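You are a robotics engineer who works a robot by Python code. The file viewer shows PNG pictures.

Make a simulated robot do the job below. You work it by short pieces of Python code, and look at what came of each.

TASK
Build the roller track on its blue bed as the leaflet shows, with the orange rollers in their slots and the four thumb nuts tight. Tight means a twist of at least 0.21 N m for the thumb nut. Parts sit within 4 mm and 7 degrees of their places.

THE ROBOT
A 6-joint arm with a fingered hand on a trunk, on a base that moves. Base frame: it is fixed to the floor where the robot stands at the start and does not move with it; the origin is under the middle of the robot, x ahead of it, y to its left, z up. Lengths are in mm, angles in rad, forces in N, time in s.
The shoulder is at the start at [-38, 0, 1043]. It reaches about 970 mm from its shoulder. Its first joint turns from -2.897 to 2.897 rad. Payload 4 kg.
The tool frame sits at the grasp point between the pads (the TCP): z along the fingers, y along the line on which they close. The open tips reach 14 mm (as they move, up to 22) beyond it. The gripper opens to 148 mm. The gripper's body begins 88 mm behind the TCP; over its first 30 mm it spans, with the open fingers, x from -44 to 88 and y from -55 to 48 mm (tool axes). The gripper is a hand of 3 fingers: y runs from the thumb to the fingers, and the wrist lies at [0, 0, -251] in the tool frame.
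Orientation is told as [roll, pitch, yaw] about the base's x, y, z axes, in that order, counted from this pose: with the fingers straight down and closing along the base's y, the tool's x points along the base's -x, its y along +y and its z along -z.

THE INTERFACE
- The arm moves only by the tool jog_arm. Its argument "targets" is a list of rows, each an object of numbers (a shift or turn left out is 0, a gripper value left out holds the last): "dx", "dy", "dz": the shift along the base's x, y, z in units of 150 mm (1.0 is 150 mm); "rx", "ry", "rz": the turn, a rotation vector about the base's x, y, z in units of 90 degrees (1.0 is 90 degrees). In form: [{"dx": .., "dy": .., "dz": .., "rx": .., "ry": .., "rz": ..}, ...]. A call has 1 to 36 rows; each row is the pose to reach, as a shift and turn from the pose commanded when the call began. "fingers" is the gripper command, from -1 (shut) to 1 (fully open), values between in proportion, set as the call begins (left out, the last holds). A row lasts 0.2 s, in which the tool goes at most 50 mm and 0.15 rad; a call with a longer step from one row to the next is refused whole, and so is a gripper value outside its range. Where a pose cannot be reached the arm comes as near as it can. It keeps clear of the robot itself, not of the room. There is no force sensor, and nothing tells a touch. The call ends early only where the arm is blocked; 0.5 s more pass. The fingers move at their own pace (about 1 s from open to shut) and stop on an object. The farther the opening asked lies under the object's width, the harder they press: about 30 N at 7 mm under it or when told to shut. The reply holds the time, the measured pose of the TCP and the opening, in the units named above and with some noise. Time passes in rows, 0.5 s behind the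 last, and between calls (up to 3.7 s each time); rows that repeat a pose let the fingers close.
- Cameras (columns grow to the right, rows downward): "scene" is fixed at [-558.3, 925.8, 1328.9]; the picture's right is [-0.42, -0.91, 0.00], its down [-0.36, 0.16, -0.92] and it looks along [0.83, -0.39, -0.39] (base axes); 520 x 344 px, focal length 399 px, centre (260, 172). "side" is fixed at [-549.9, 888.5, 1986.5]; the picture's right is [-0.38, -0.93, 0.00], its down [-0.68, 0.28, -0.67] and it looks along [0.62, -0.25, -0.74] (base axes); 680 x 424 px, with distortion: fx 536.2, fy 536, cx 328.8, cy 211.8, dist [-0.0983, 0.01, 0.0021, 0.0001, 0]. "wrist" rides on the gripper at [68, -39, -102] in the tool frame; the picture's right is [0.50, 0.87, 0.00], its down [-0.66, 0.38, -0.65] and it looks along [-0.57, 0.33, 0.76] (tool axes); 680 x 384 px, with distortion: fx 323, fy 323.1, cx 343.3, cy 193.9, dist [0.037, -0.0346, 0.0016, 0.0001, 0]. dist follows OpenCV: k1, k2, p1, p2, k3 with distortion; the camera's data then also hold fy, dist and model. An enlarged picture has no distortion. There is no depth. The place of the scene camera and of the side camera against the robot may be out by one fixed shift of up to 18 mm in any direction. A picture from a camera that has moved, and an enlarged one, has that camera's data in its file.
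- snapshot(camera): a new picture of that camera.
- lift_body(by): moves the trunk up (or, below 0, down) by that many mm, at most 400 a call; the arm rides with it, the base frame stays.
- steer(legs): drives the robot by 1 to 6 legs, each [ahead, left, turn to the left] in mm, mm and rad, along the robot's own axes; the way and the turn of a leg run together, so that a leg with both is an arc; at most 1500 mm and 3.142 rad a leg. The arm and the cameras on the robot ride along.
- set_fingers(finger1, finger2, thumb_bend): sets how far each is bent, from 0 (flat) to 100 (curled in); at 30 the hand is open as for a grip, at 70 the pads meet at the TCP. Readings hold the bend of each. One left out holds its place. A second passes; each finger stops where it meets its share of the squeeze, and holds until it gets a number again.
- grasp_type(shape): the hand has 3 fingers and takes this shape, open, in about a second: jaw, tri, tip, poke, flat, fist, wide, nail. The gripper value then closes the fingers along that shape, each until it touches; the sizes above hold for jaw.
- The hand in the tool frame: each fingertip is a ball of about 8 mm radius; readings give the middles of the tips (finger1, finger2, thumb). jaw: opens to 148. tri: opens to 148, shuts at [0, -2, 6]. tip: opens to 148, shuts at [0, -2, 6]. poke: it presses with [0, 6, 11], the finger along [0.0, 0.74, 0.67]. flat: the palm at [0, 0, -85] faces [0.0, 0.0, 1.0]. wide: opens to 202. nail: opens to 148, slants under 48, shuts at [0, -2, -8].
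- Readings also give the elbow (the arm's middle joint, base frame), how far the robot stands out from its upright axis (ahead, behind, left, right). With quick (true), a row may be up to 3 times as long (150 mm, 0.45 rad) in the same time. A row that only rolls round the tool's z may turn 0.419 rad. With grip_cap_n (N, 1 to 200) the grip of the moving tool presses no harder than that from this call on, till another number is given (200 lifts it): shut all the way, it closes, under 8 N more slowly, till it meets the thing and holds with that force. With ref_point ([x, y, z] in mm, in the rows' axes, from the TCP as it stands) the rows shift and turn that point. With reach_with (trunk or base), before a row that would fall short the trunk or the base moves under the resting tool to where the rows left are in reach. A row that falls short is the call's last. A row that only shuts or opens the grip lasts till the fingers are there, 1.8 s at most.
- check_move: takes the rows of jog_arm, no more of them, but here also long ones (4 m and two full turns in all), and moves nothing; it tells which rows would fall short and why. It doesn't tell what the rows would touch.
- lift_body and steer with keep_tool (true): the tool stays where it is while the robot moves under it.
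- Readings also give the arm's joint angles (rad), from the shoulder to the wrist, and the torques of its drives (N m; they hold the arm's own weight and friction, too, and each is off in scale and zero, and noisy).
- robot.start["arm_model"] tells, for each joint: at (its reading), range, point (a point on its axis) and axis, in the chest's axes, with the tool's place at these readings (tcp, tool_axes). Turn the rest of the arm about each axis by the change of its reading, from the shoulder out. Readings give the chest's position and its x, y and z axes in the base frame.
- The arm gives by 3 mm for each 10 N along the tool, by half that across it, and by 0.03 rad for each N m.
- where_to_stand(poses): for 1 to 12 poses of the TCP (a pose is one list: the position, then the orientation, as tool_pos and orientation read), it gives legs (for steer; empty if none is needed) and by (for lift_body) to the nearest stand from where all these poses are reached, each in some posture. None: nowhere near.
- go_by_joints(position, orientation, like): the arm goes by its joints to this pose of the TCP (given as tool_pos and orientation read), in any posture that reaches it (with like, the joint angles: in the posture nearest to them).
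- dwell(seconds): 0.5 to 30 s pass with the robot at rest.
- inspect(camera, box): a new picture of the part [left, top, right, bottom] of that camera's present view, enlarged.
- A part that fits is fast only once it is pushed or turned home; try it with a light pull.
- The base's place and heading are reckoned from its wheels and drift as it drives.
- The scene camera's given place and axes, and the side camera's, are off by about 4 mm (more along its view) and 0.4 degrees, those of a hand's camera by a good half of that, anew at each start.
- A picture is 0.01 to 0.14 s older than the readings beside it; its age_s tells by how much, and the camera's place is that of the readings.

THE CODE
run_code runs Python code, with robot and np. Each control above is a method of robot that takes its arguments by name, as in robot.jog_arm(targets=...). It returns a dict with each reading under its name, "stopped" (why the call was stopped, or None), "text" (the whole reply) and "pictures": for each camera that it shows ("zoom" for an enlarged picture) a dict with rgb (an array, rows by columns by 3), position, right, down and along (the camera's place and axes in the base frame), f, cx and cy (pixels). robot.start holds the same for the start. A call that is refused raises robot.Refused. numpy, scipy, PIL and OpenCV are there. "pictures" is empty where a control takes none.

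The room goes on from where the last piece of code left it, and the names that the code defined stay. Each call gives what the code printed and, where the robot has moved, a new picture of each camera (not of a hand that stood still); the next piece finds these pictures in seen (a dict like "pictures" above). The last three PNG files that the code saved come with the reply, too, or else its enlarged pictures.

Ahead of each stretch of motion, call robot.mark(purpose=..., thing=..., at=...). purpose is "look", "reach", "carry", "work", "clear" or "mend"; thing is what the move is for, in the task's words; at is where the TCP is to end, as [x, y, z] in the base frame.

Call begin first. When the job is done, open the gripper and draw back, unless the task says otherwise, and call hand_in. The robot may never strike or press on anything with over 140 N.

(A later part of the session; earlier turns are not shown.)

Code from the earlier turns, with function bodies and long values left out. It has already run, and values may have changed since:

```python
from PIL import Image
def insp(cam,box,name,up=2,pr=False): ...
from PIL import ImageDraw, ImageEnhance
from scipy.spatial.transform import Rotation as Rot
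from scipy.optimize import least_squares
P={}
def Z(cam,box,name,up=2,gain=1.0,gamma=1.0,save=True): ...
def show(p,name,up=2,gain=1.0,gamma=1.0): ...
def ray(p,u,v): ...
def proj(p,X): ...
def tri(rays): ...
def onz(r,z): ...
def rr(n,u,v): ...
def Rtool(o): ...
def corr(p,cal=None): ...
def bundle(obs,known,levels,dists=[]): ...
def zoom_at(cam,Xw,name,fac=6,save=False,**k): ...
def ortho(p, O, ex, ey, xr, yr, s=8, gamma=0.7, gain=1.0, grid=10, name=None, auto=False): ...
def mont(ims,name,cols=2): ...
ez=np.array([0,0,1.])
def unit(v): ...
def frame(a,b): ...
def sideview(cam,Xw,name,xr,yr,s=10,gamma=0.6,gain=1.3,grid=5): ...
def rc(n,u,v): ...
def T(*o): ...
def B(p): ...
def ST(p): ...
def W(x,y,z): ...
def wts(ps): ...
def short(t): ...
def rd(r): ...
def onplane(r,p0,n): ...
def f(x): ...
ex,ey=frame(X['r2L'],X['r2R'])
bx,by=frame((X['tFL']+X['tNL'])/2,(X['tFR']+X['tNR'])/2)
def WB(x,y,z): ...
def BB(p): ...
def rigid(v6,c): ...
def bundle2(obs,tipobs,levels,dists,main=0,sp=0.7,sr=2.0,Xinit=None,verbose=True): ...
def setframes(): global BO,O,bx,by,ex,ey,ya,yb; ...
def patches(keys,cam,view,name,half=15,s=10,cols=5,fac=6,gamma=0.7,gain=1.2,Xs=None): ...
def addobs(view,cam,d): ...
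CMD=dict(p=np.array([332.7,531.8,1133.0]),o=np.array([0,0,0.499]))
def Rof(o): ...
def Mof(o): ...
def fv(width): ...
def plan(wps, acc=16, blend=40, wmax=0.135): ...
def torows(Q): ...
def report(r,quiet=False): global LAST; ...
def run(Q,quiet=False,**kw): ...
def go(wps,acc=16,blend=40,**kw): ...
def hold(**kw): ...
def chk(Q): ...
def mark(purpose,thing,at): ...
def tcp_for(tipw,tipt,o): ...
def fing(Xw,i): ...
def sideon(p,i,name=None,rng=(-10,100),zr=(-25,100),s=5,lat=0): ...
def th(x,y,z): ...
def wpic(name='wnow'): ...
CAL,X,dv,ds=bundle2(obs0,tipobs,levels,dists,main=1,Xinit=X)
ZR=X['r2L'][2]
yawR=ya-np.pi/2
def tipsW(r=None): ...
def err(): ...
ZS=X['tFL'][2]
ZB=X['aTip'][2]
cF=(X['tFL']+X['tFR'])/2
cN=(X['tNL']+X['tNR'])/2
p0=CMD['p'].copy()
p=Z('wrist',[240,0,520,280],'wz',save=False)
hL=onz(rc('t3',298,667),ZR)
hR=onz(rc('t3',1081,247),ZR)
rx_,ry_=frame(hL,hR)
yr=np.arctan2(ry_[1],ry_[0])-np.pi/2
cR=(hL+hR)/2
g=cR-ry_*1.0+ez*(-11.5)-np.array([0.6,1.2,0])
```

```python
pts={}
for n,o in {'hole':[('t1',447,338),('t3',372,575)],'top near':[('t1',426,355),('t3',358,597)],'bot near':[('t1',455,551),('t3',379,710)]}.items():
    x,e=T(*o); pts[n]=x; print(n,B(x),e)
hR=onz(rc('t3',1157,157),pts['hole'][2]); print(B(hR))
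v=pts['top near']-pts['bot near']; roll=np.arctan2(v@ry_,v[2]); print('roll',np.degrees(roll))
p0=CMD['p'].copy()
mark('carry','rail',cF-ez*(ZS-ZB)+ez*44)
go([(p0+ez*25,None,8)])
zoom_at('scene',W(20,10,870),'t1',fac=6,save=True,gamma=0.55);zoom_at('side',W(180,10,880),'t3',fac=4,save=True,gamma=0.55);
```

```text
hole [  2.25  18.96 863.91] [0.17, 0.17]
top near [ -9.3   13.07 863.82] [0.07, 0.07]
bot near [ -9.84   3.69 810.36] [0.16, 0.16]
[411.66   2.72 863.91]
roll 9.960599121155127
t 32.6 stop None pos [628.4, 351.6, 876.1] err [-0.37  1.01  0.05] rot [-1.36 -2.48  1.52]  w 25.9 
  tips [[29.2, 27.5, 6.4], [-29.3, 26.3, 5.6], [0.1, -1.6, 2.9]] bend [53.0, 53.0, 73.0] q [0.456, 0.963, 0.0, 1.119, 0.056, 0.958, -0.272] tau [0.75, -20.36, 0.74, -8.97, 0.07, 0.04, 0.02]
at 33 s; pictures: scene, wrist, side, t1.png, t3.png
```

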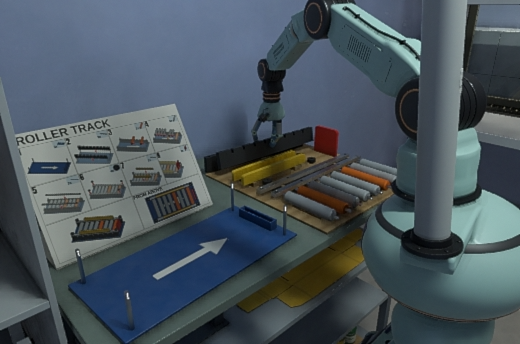

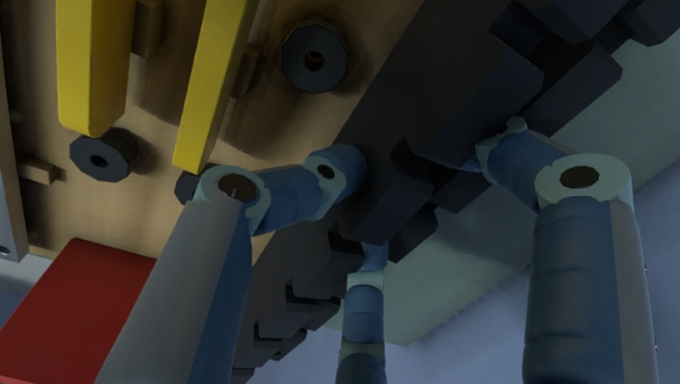

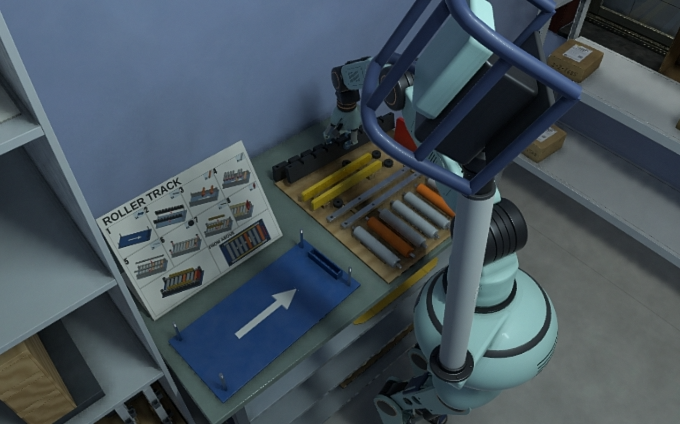

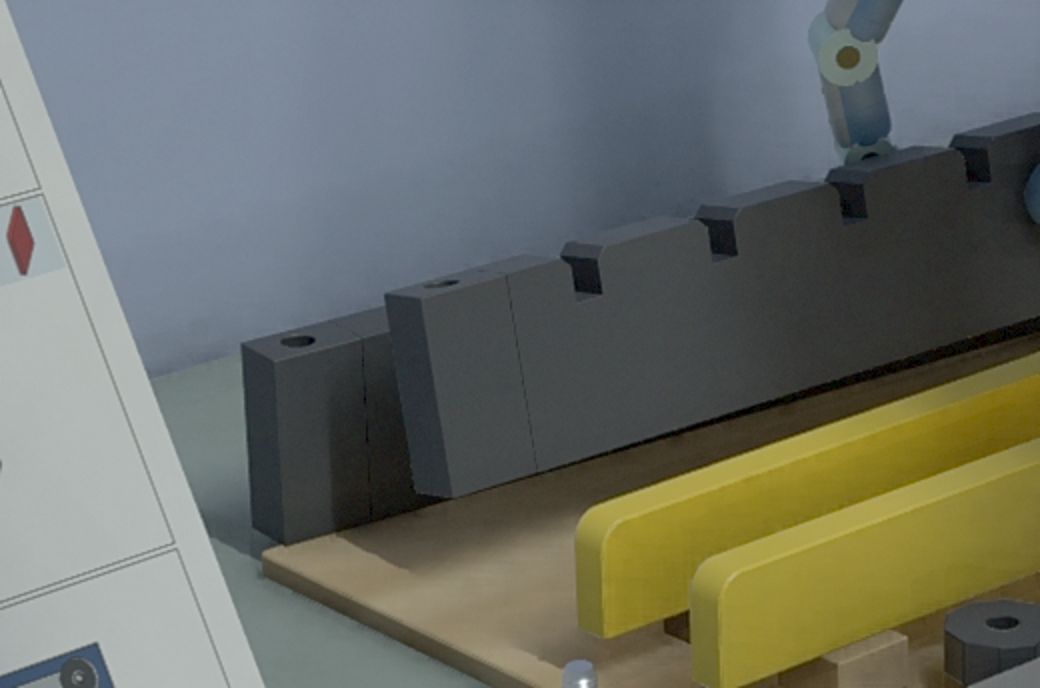

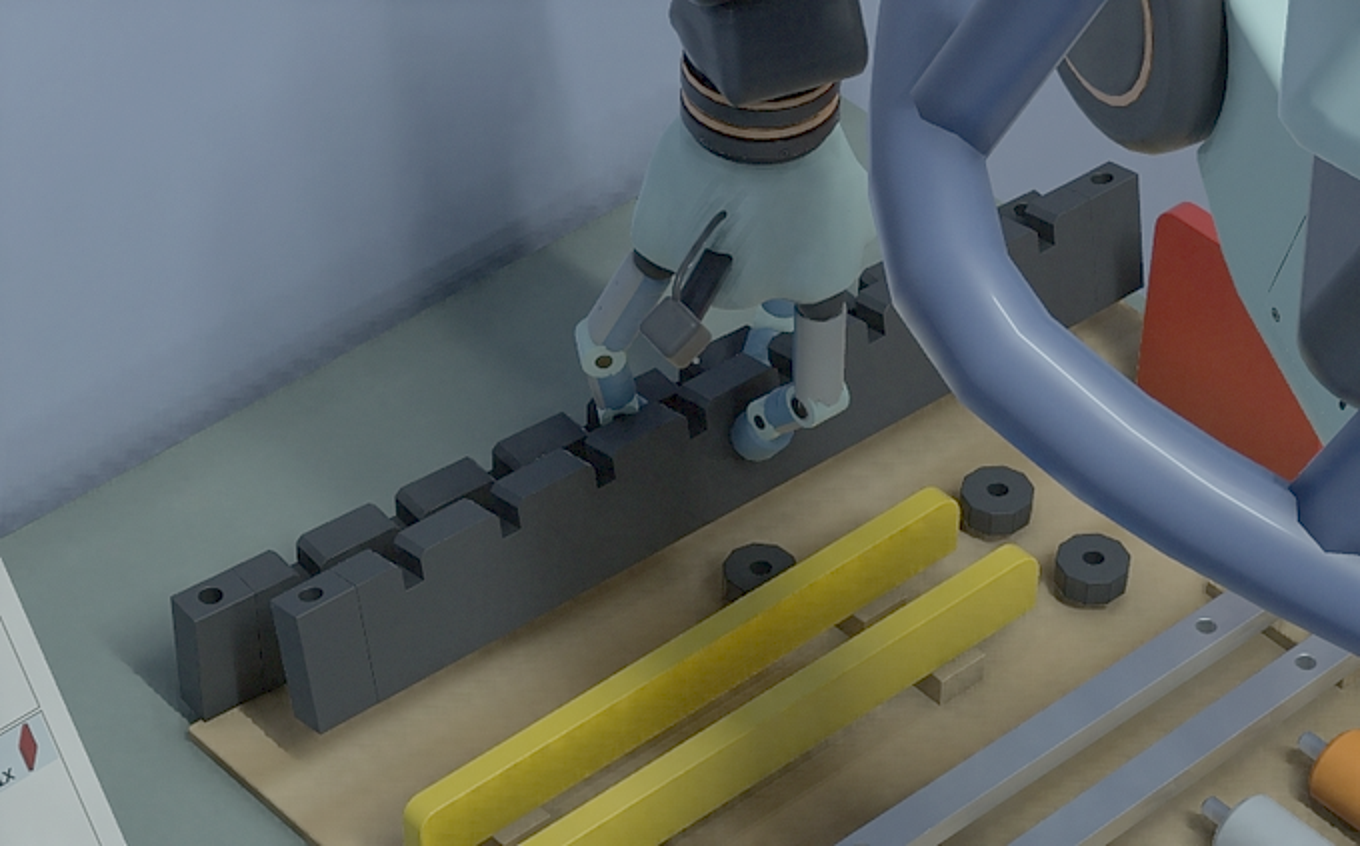

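```python
def fitpose(model,ob,c0,R0_,prior=None):
    # ob: list of (model point name, picture, u, v)
    C={n:corr(P[n]) for n in {o[1] for o in ob}}
    def res(x):
        Rm=Rot.from_rotvec(x[3:]/1000).as_matrix()@R0_; r=[]
        for k,n,u,v in ob:
            Xk=c0+x[:3]+Rm@np.array(model[k],float); p=C[n]; z=(Xk-p['position'])@p['along']
            r+=list((proj(p,Xk)[0]-np.array([u,v])/p['up'])*z/p['f'])
        return np.r_[r,x[:3]*1e-3,x[3:]*(1e-4 if prior is None else np.array(prior))]
    s=least_squares(res,np.zeros(6)); print('fit res',np.round(s.fun[:-6],2))
    return c0+s.x[:3],Rot.from_rotvec(s.x[3:]/1000).as_matrix()@R0_
HR=54.6
RAIL={'hL':(-205,0,0),'hR':(205,0,0),'tnL':(-217.3,-8.6,-0.3),'bnL':(-217.3,-8.6,-HR+0.2),'tfL':(-217.3,8.6,-0.3),'bfL':(-217.3,8.6,-HR+0.2),'tnR':(217.3,-8.6,-0.3),'bnR':(217.3,-8.6,-HR+0.2),'tfR':(217.3,8.6,-0.3)}
RBED=np.c_[bx,by,ez]
def inhand(c,Rm):
    H=Rof(CMD['o']).as_matrix(); return H.T@(c-CMD['p']),H.T@Rm
def handfor(rel,c,Rm,yaw0=None):
    H=Rm@rel[1].T; p=c-H@rel[0]
    z=H[:,2]; ax=np.cross(ez,z); a=np.arcsin(np.linalg.norm(ax)); t=ax/np.linalg.norm(ax)*a if a>1e-9 else np.zeros(3)
    Y=Rot.from_rotvec(t).inv().as_matrix()@H; yaw=np.arctan2(Y[1,0],Y[0,0]); y0=CMD['o'][2] if yaw0 is None else yaw0
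    yaw=y0+(yaw-y0+np.pi)%(2*np.pi)-np.pi
    return p,np.array([t[0],t[1],yaw])
def desc(c,Rm,Rref=None):
    Rref=RBED if Rref is None else Rref
    return 'bed xyz %s  roll,pitch,yaw deg %s'%(BB(c),np.degrees(Rot.from_matrix(Rref.T@Rm).as_rotvec()))
c,Rm=fitpose(RAIL,[('hL','t1',441,284),('hL','t3',310,595),('tnL','t1',421,298),('tnL','t3',296,616),('bnL','t1',453,498),('bnL','t3',321,732),('hR','t3',1102,177),('tfL','t1',385,293),('tfL','t3',271,600),('bnR','t3',1143,287)],cR+ez*25,np.c_[ex,ey,ez])
print(B(c),desc(c,Rm,np.c_[ex,ey,ez])); rel=inhand(c,Rm); print(rel[0])
hov,oh=handfor(rel,cF+ez*(HR+10),RBED); print(hov,oh)
p0=CMD['p'].copy(); o0=CMD['o'].copy()
Q=plan([(p0+ez*100,None,30),(p0+ez*105-ey*180-ex*130,o0*0.5+oh*0.5,40),(hov+ez*28+bx*15,oh,40),(hov,oh,12)],acc=10,blend=60); chk(Q)
run(Q);
def lookrail(c,tag='',g=0.6):
    for cam in['scene','side']:
        for nm,sx in[('L',-200),('R',200)]: zoom_at(cam,c+bx*sx-ez*35,cam[:2]+nm)
def crop(n,Xw,w=330,h=400,up=None,g=0.6,gain=1.1):
    p=P[n]; u,v=proj(corr(p),Xw)[0]*2; im=show(p,'_t',2,gain,g); 
    x0=int(round((u-w/2)/10)*10); y0=int(round((v-h/2)/10)*10); im=im.crop((x0,y0,x0+w,y0+h)); d=ImageDraw.Draw(im); d.text((2,2),'%s +(%d,%d)'%(n,x0,y0),fill=(255,255,0)); return im,(x0,y0)
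CR={}
def crops(lst,name,w=330,h=420,cols=4,k=1,**kw):
    ims=[];CR.clear()
    for i,(n,Xw) in enumerate(lst):
        im,o=crop(n,Xw,w,h,**kw); im=im.resize((w*k,h*k),Image.BICUBIC); ims.append(im); CR[i]=(n,o[0],o[1],(i%cols)*(w*k+4),(i//cols)*(h*k+4),w*k,h*k,k)
    mont(ims,name,cols)
def mp(u,v):
    for n,x0,y0,mx,my,w,h,k in CR.values():
        if mx<=u<mx+w and my<=v<my+h: return n,x0+(u-mx)/k,y0+(v-my)/k
cc=cF+ez*(HR+10); lookrail(cc)
crops([(n,cc+bx*sx-ez*40) for n,sx in[('scL',-200),('siL',-200),('scR',200),('siR',200)]],'m1',w=400,h=560)
```

```text
fit res [-0.11  0.09  0.01 -0.49  0.04  0.08  0.22  0.33  0.11 -0.44 -0.22  0.32 -0.08  0.4  -0.09  0.23  0.01 -0.14  0.1  -0.37]
[208.84  14.21 887.72] bed xyz [553.91 272.96 887.72]  roll,pitch,yaw deg [-11.39   0.2   -2.34]
[ 0.22 16.97 11.68]
[250.42 791.27 938.23] [ 0.08 -0.18 -1.18]
check 23 every row is in reach
t 37.6 stop None pos [250.0, 792.6, 936.7] err [-0.42  1.33 -1.53] rot [-4.14  1.28  0.75]  w 25.9 
  tips [[29.2, 27.5, 6.4], [-29.3, 26.3, 5.6], [0.0, -1.2, 1.0]] bend [53.0, 53.0, 74.0] q [-0.611, 0.543, 0.0, 1.806, -0.354, 0.579, 0.991] tau [-1.4, -16.62, 0.27, -7.54, -0.09, -0.32, 0.05]
at 38 s; pictures: scene, wrist, side, _t.png, m1.png
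```

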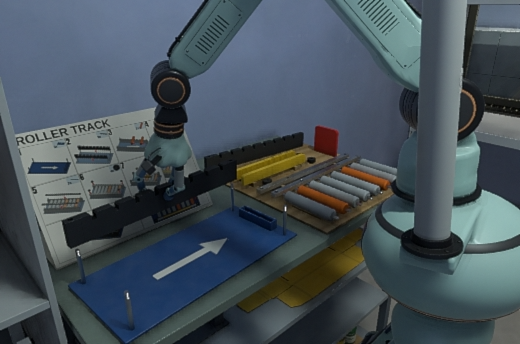

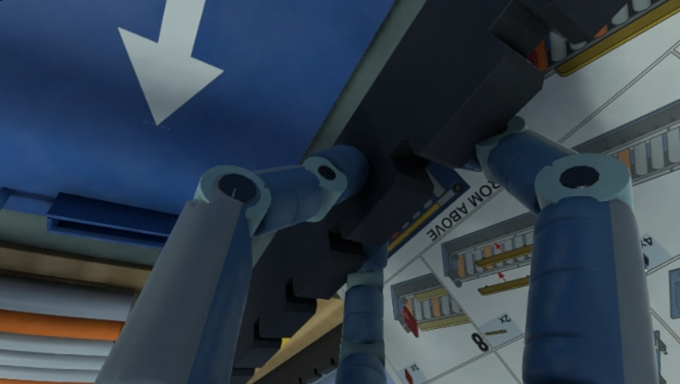

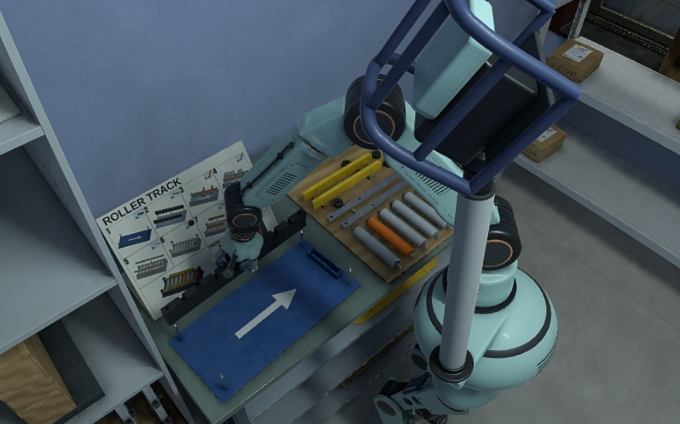

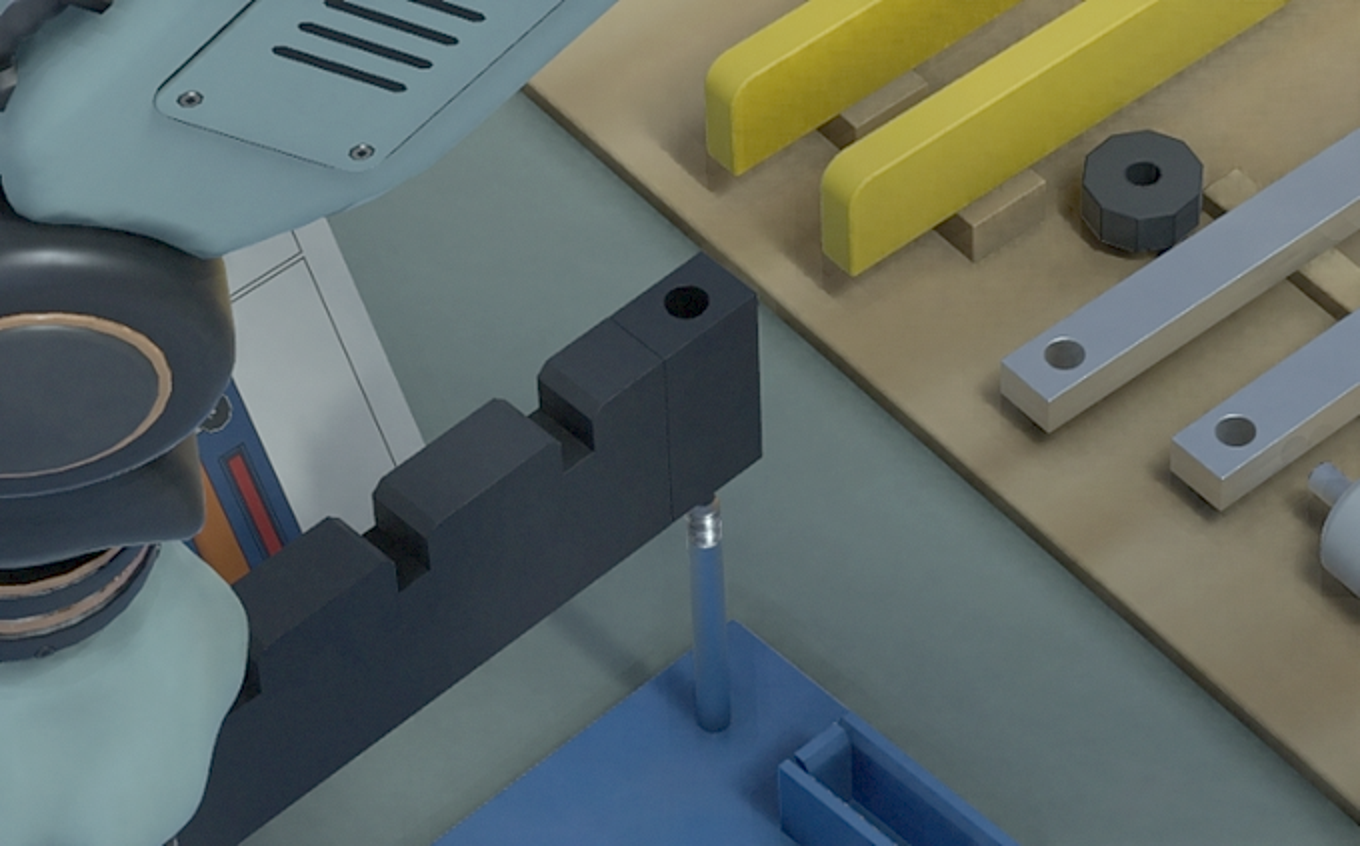

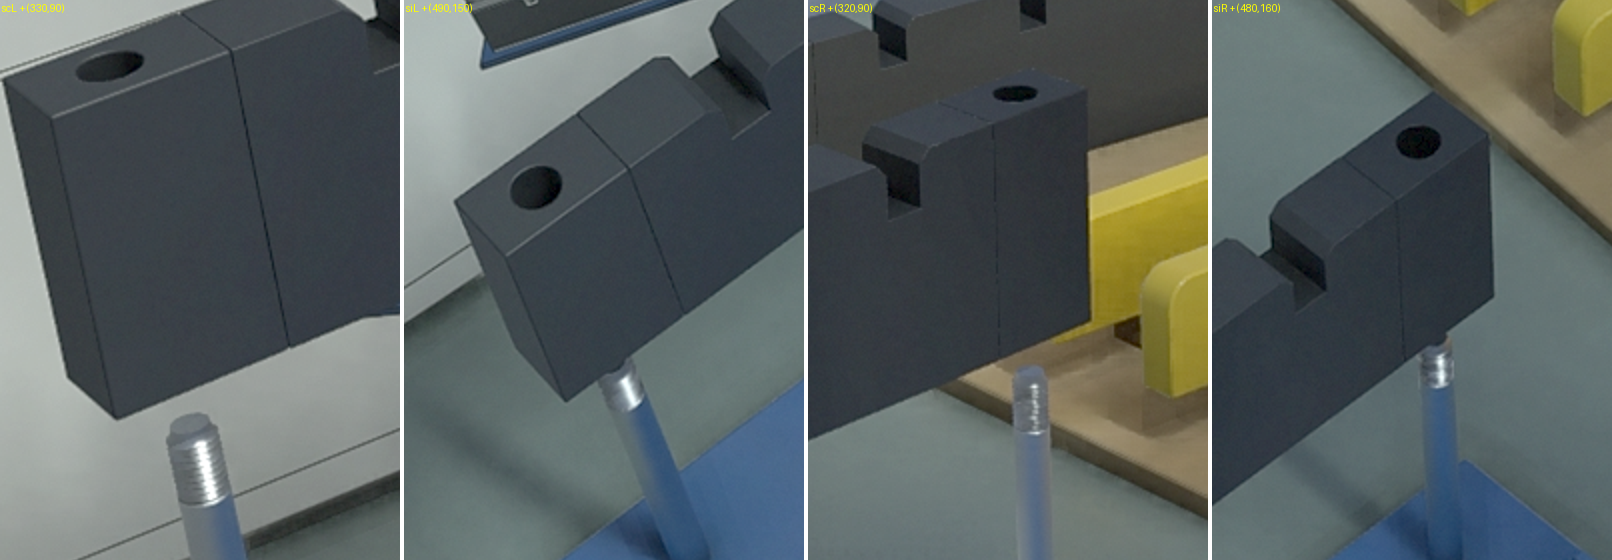

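```python
def crop(n,Xw,w=330,h=400,up=None,g=0.6,gain=1.1):
    p=P[n]; u,v=proj(corr(p),Xw)[0]*2
    a=np.clip((p['rgb']/255.)**g*gain,0,1)*255; im=Image.fromarray(a.astype(np.uint8)); im=im.resize((im.width*2,im.height*2),Image.BICUBIC)
    x0=int(round((u-w/2)/10)*10); y0=int(round((v-h/2)/10)*10); im=im.crop((x0,y0,x0+w,y0+h)); d=ImageDraw.Draw(im); d.text((2,2),n,fill=(255,255,0)); return im,(x0,y0)
def OB(d): return [(k,)+mp(*uv) for k,l in d.items() for uv in l]
ob=OB({'hL':[(110,65),(536,187)],'hR':[(1015,93),(1418,141)],'tnL':[(52,119),(507,256)],'bnL':[(118,419),(567,402)],'tfL':[(4,79),(455,201)],'bfL':[(68,376)],'tnR':[(1087,88),(1488,133)],'bnR':[(1091,320),(1494,296)]})
c,Rm=fitpose(RAIL,ob,cc,RBED); print(desc(c,Rm))
for k,s in[('tFL',-205),('tFR',205)]: print(k,BB(X[k]),'hole bottom',BB(c+Rm@np.array([s,0,-HR])))
print('stud check',BB(onz(rc(*mp(189,425)),ZS)),BB(onz(rc(*mp(1031,373)),ZS)))
```

```text
fit res [-0.17  0.28 -0.18  0.19  0.1  -0.29  0.17  0.32  0.2  -0.19 -0.18 -0.06  0.12 -0.12 -0.   -0.27  0.15 -0.02  0.1  -0.1   0.45  0.03 -0.38 -0.09 -0.12  0.35
 -0.14 -0.25 -0.15  0.3 ]
bed xyz [ -1.22  89.64 954.69]  roll,pitch,yaw deg [0.37 0.07 0.1 ]
tFL [-205.12   89.98  888.4 ] hole bottom [-206.29   89.63  900.34]
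tFR [205.07  89.99 888.44] hole bottom [203.71  90.37 899.84]
stud check [-205.4    90.47  888.4 ] [204.97  89.41 888.4 ]
at 38 s; pictures: none, as the robot has not moved
```

```python
rel=inhand(c,Rm); e0=err().copy()
p1,o1=handfor(rel,cF+ez*(HR+4),RBED)
p2=p1-ez*12
go([(p1,o1,4,2),(p2,o1,4)])
if err()[2]-e0[2]<3:
    p3=p1-ez*(4+ZS-ZB)
    mark('carry','rail',p3)
    go([(p3+ez*8,o1,14,0),(p3-ez*0.8,o1,5)])
cc=cF+ez*(HR-(ZS-ZB)); lookrail(cc+ez*20)
crops([(n,cc+bx*sx-ez*15) for n,sx in[('scL',-200),('siL',-200),('scR',200),('siR',200)]],'m1',w=400,h=560)
```

```text
t 39.0 stop None pos [251.7, 791.7, 918.5] err [ 0.61  1.45 -0.15] rot [-1.27 -2.42  2.58]  w 25.9 
  tips [[29.2, 27.5, 6.4], [-29.3, 26.3, 5.6], [0.0, -1.2, 1.0]] bend [53.0, 53.0, 74.0] q [-0.606, 0.581, 0.0, 1.808, -0.374, 0.543, 1.011] tau [-1.36, -16.67, 0.15, -7.67, -0.14, -0.29, 0.0]
t 40.9 stop None pos [255.0, 793.1, 846.0] err [ 3.91  2.85 -0.16] rot [ 1.88 -2.19  0.58]  w 27.9 
  tips [[30.3, 23.0, 6.6], [-29.8, 23.2, 5.9], [-0.9, -7.1, 5.4]] bend [54.0, 54.0, 69.0] q [-0.593, 0.726, 0.0, 1.796, -0.478, 0.417, 1.119] tau [-3.25, -15.58, 0.19, -3.71, 0.39, 0.22, -0.03]
at 41 s; pictures: scene, wrist, side, m1.png
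```

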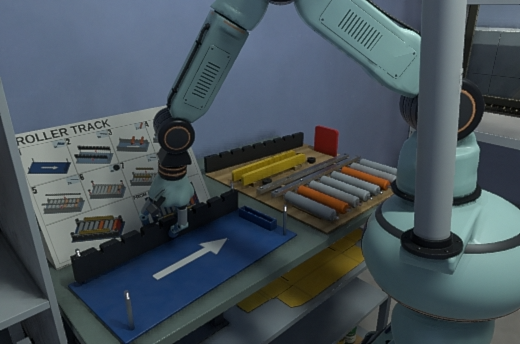

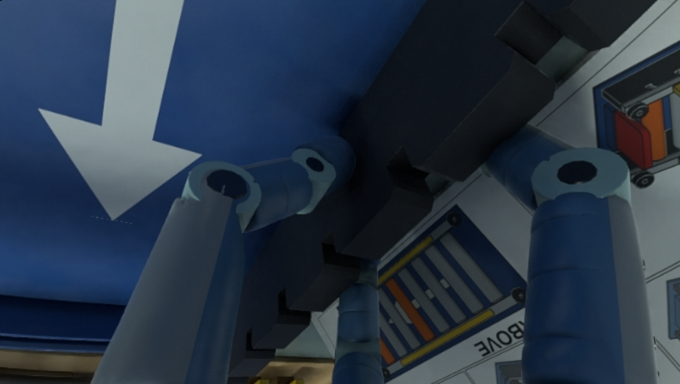

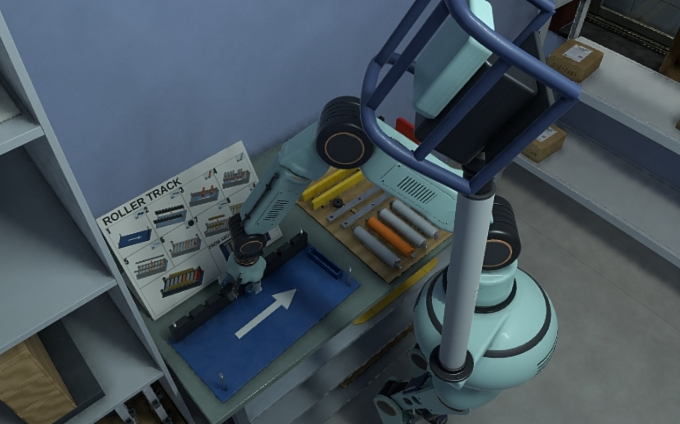

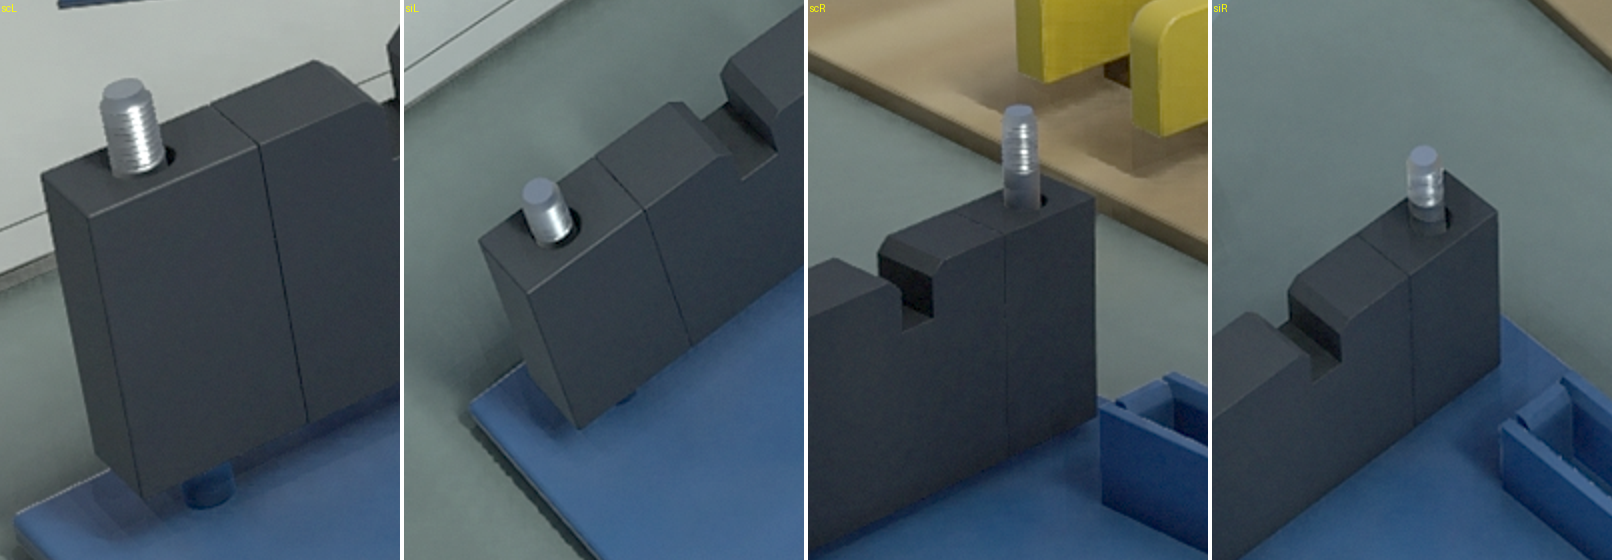

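```python
mark('clear','rail',CMD['p']+ez*60)
hold(fingers=fv(62))
lookrail(cc+ez*20)
crops([(n,cc+bx*sx-ez*15) for n,sx in[('scL',-200),('siL',-200),('scR',200),('siR',200)]],'m1',w=400,h=560)
```

```text
t 42.2 stop None pos [253.4, 792.3, 847.3] err [2.31 2.05 1.14] rot [ 0.42 -3.88  1.58]  w 72.8 
  tips [[42.1, 26.3, 6.3], [-42.1, 25.9, 5.2], [0.0, -39.6, 6.0]] bend [47.0, 48.0, 53.0] q [-0.595, 0.726, 0.0, 1.799, -0.482, 0.414, 1.124] tau [-1.6, -15.1, 0.15, -4.92, 0.34, 0.21, -0.07]
at 42 s; pictures: scene, wrist, side, m1.png
```

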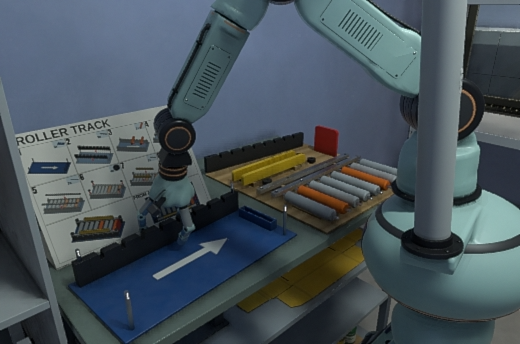

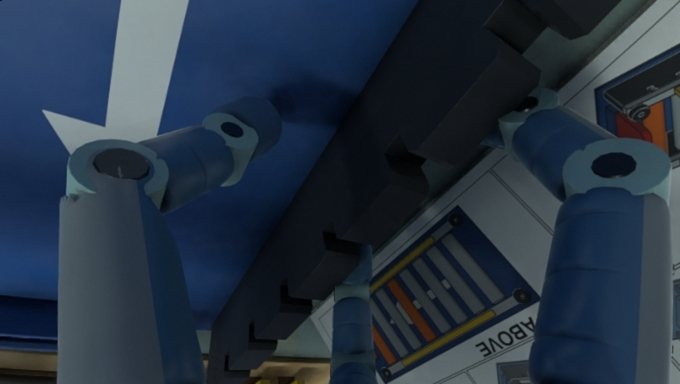

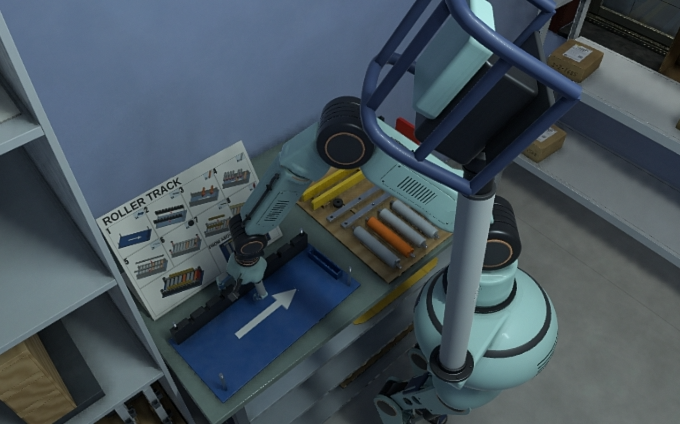

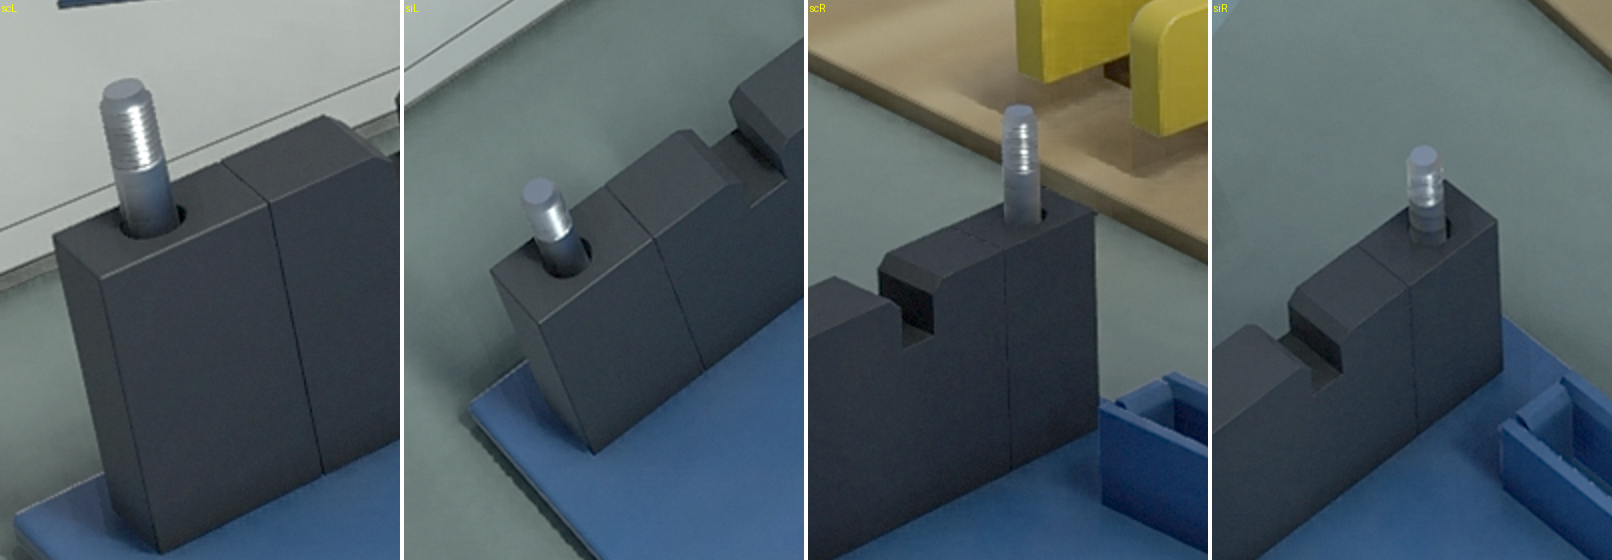

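```python
zoom_at('scene',W(-10,72,860),'t1');zoom_at('scene',W(397,27,860),'t2')
a=ortho(P['t1'],W(0,0,ZR),ex,ey,(-35,15),(47,97),s=8,gamma=0.5,gain=1.4,grid=5);b=ortho(P['t2'],W(0,0,ZR),ex,ey,(372,422),(2,52),s=8,gamma=0.5,gain=1.4,grid=5)
mont([a,b],'m1')
hL=W(-10.1,72,ZR);hR=W(397.4,27.3,ZR); rx_,ry_=frame(hL,hR); yr=np.arctan2(ry_[1],ry_[0])-np.pi/2; cR=(hL+hR)/2
g=cR-ry_*2+ez*(-HR+24+6); hov=g+ez*52
p0=CMD['p'].copy()
mark('clear','rail',p0+ez*80)
Q=plan([(p0+by*7+ez*10,None,10,5),(p0+by*3+ez*85,None,30),(W(-60,-140,975),[0,0,yr],45),(hov+ez*35-ex*20,[0,0,yr],45),(hov,[0,0,yr],20)],blend=50); chk(Q)
mark('reach','rail',g)
run(Q,fingers=fv(68))
p=Z('wrist',[240,0,520,280],'wz',save=False)
ortho(p,cR,rx_,ry_,(-65,65),(-45,45),s=8,gamma=0.45,gain=1.5,name='m2');
print([(np.c_[rx_,ry_,ez].T@(t-cR)) for t in tipsW()])
```

```text
check 19 every row is in reach
t 47.2 stop None pos [673.2, 381.5, 888.7] err [ 1.27  1.11 -1.25] rot [-0.98 -0.21  1.2 ]  w 68.6 
  tips [[36.7, 20.9, 5.6], [-35.7, 21.5, 5.0], [-0.5, -42.6, 5.8]] bend [52.0, 52.0, 52.0] q [0.419, 1.112, 0.0, 0.757, 0.047, 1.171, -0.15] tau [0.55, -20.43, 0.1, -8.23, 0.02, -0.06, 0.01]
[array([-37.53,  20.33,  20.52]), array([34.87, 21.02, 21.19]), array([ -0.25, -43.12,  20.35])]
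at 47 s; pictures: scene, wrist, side, m1.png, m2.png
```

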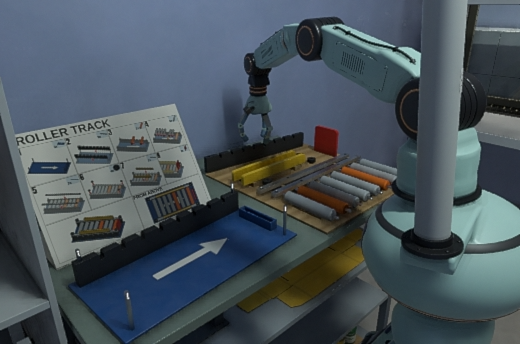

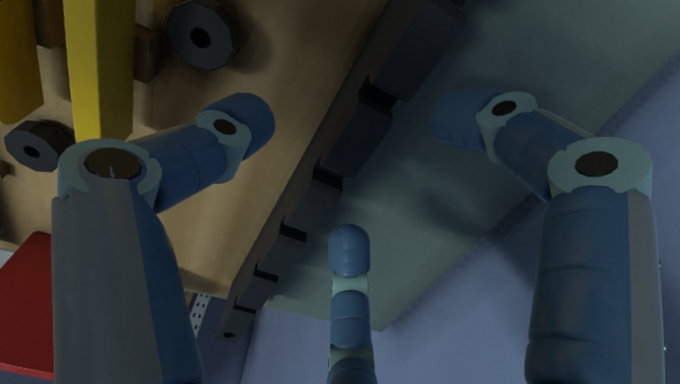

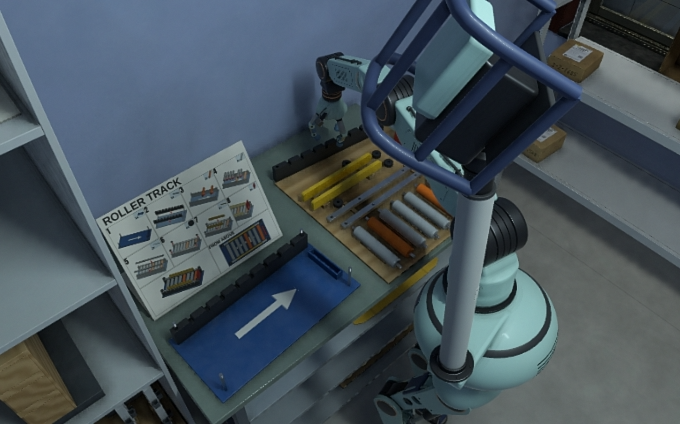

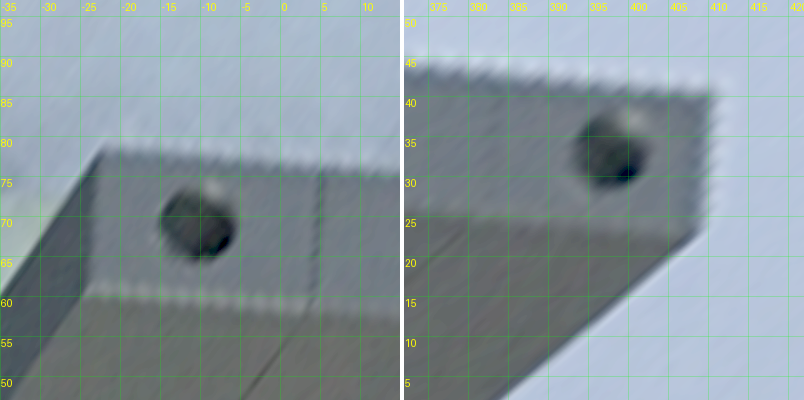

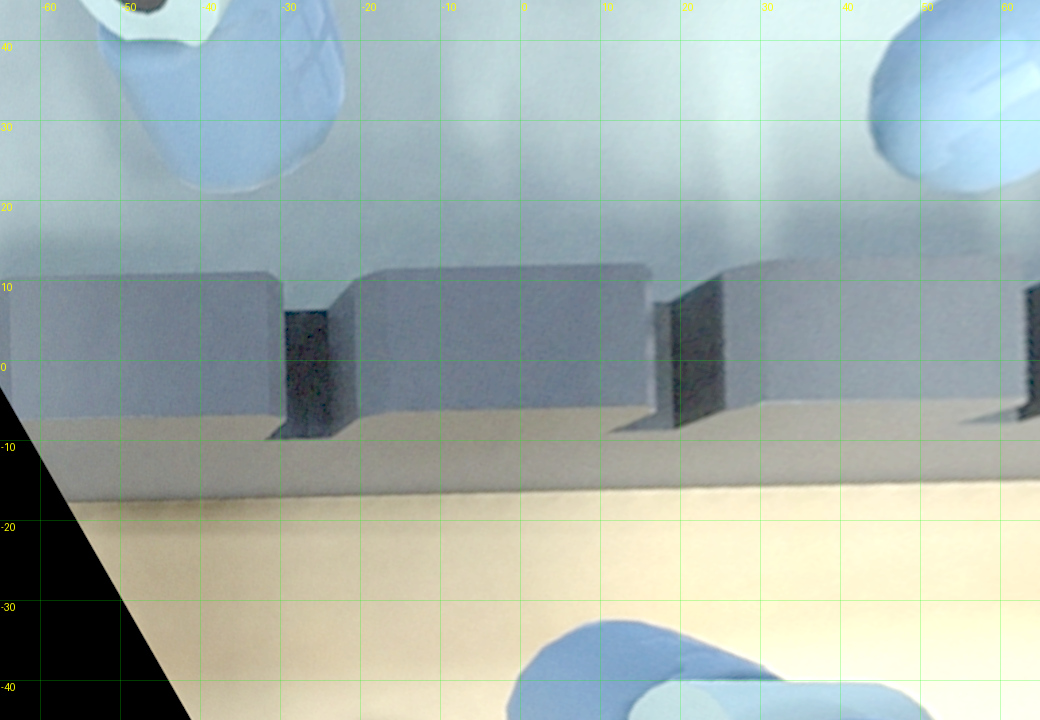

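```python
g=g+ry_*1.7; yr2=yr+np.radians(1.2)
mark('reach','rail',g)
go([(g+ez*42,yr2,8,5),(g,yr2,11)])
if err()[2]<4:
    report(robot.set_fingers(finger1=59,finger2=59,thumb_bend=70))
zoom_at('scene',W(20,50,860),'t1',fac=6,save=True,gamma=0.55);zoom_at('side',W(180,40,860),'t3',fac=4,save=True,gamma=0.55);
```

```text
t 48.9 stop None pos [675.3, 382.3, 838.1] err [1.71 1.54 0.15] rot [-0.74 -1.2  -2.75]  w 68.6 
  tips [[36.7, 20.9, 5.6], [-35.7, 21.5, 5.0], [-0.5, -42.6, 5.8]] bend [52.0, 52.0, 52.0] q [0.414, 1.204, 0.0, 0.719, 0.047, 1.115, -0.166] tau [1.07, -20.88, 0.19, -7.72, 0.08, -0.03, -0.04]
t 50.2 stop None pos [675.0, 382.3, 837.7] err [ 1.41  1.54 -0.25] rot [ 0.23 -0.97 -2.75]  w 22.4 
  tips [[24.1, 19.9, 6.5], [-23.9, 19.5, 5.8], [0.1, -8.8, 7.1]] bend [58.0, 58.0, 70.0] q [0.414, 1.204, 0.0, 0.721, 0.049, 1.114, -0.168] tau [1.3, -20.6, 0.39, -8.07, 0.03, -0.14, 0.05]
at 50 s; pictures: scene, wrist, side, t1.png, t3.png
```

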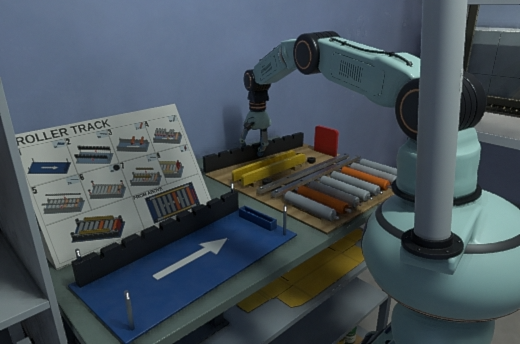

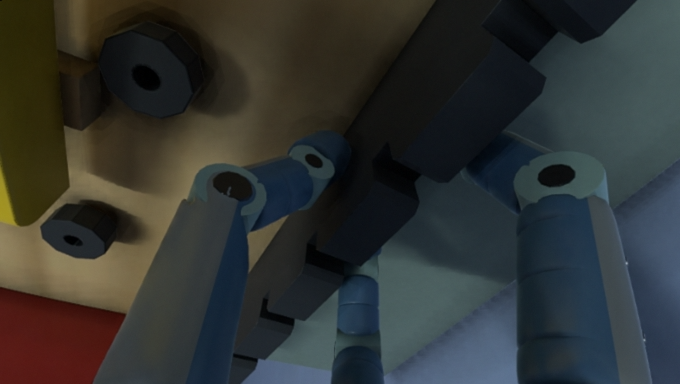

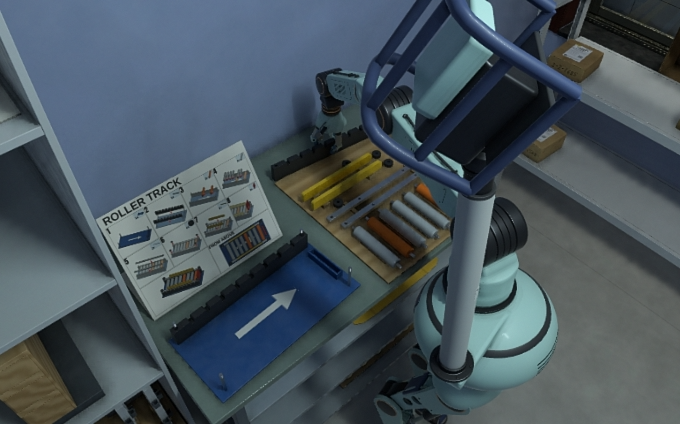

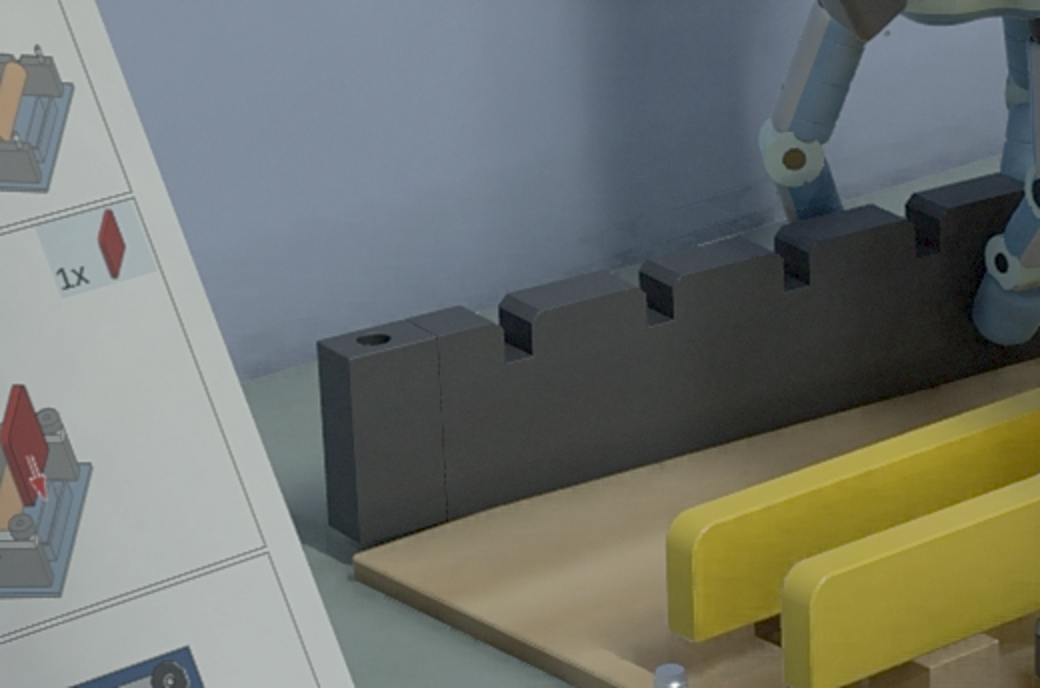

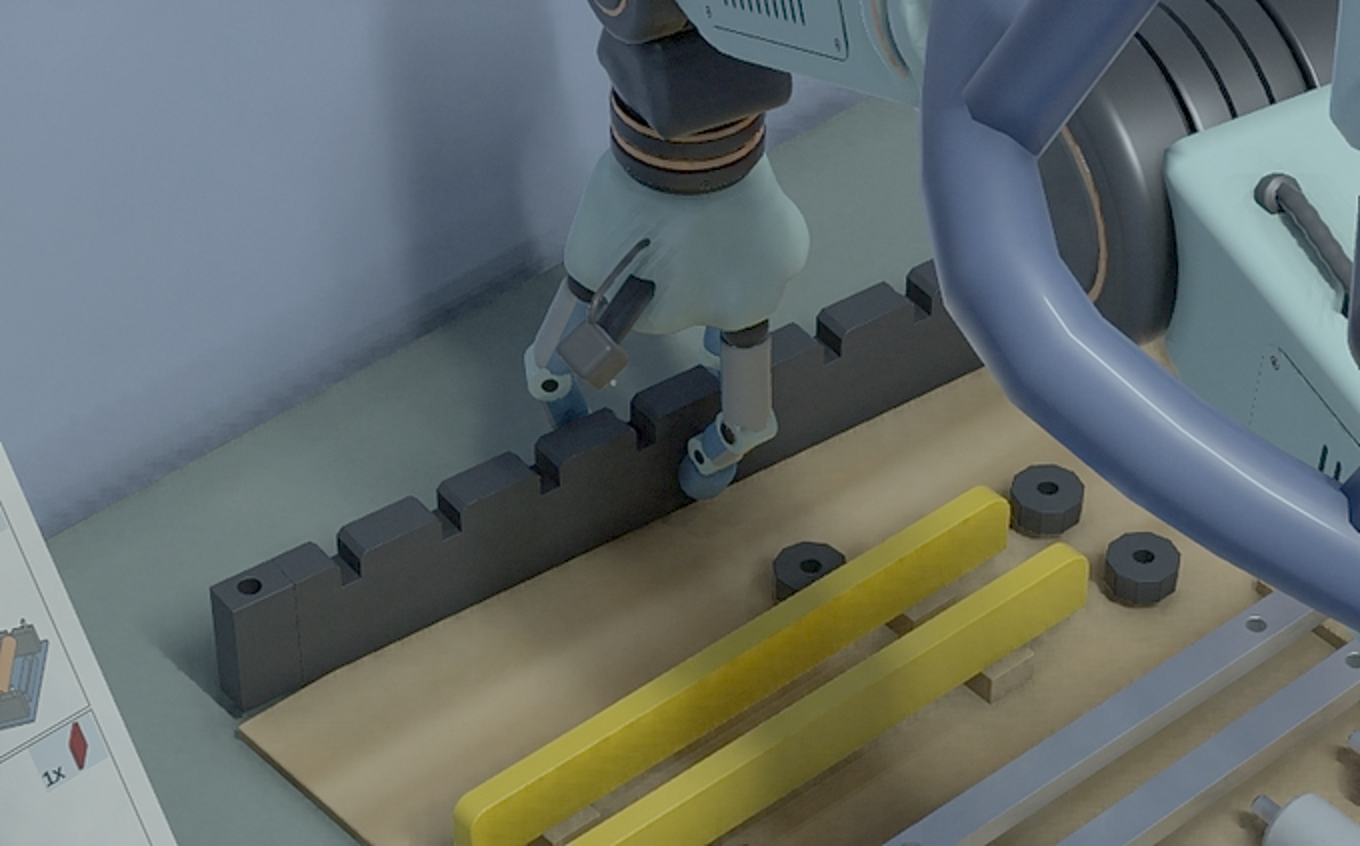

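```python
Rr=Rot.from_rotvec([0,0,np.radians(1.2)]).as_matrix()@np.c_[rx_,ry_,ez]
c=CMD['p']+Rr[:,1]*5.5; c[2]=ZR; c+=Rr[:,0]*0.0
rel=inhand(c,Rr)
hov,oh=handfor(rel,cN+ez*(HR+10),RBED); print(hov,oh)
p0=CMD['p'].copy(); o0=CMD['o'].copy()
mark('carry','rail',hov-ez*(10+ZS-ZB))
Q=plan([(p0+ez*15,None,8,5),(p0+ez*120-ey*10,None,28),(p0+ez*128-ey*230-ex*130,o0*0.4+oh*0.6,40),(hov+ez*30+bx*15,oh,40),(hov,oh,12)],acc=10,blend=60); chk(Q)
run(Q)
cc=cN+ez*(HR+10); lookrail(cc)
crops([(n,cc+bx*sx-ez*40) for n,sx in[('scL',-200),('siL',-200),('scR',200),('siR',200)]],'m1',w=400,h=600)
```

```text
[ 92.46 725.41 928.43] [ 0.    0.   -1.18]
check 26 every row is in reach
t 55.9 stop None pos [92.2, 727.8, 926.7] err [-0.26  2.39 -1.73] rot [-2.77 -1.15  1.28]  w 21.8 
  tips [[22.6, 21.5, 7.4], [-27.1, 18.7, 5.4], [0.0, -7.0, 4.7]] bend [57.0, 57.0, 69.0] q [-0.805, 0.415, 0.0, 2.115, -0.159, 0.541, 1.04] tau [-1.43, -13.33, 0.31, -6.24, 0.01, -0.03, -0.02]
at 56 s; pictures: scene, wrist, side, m1.png
```

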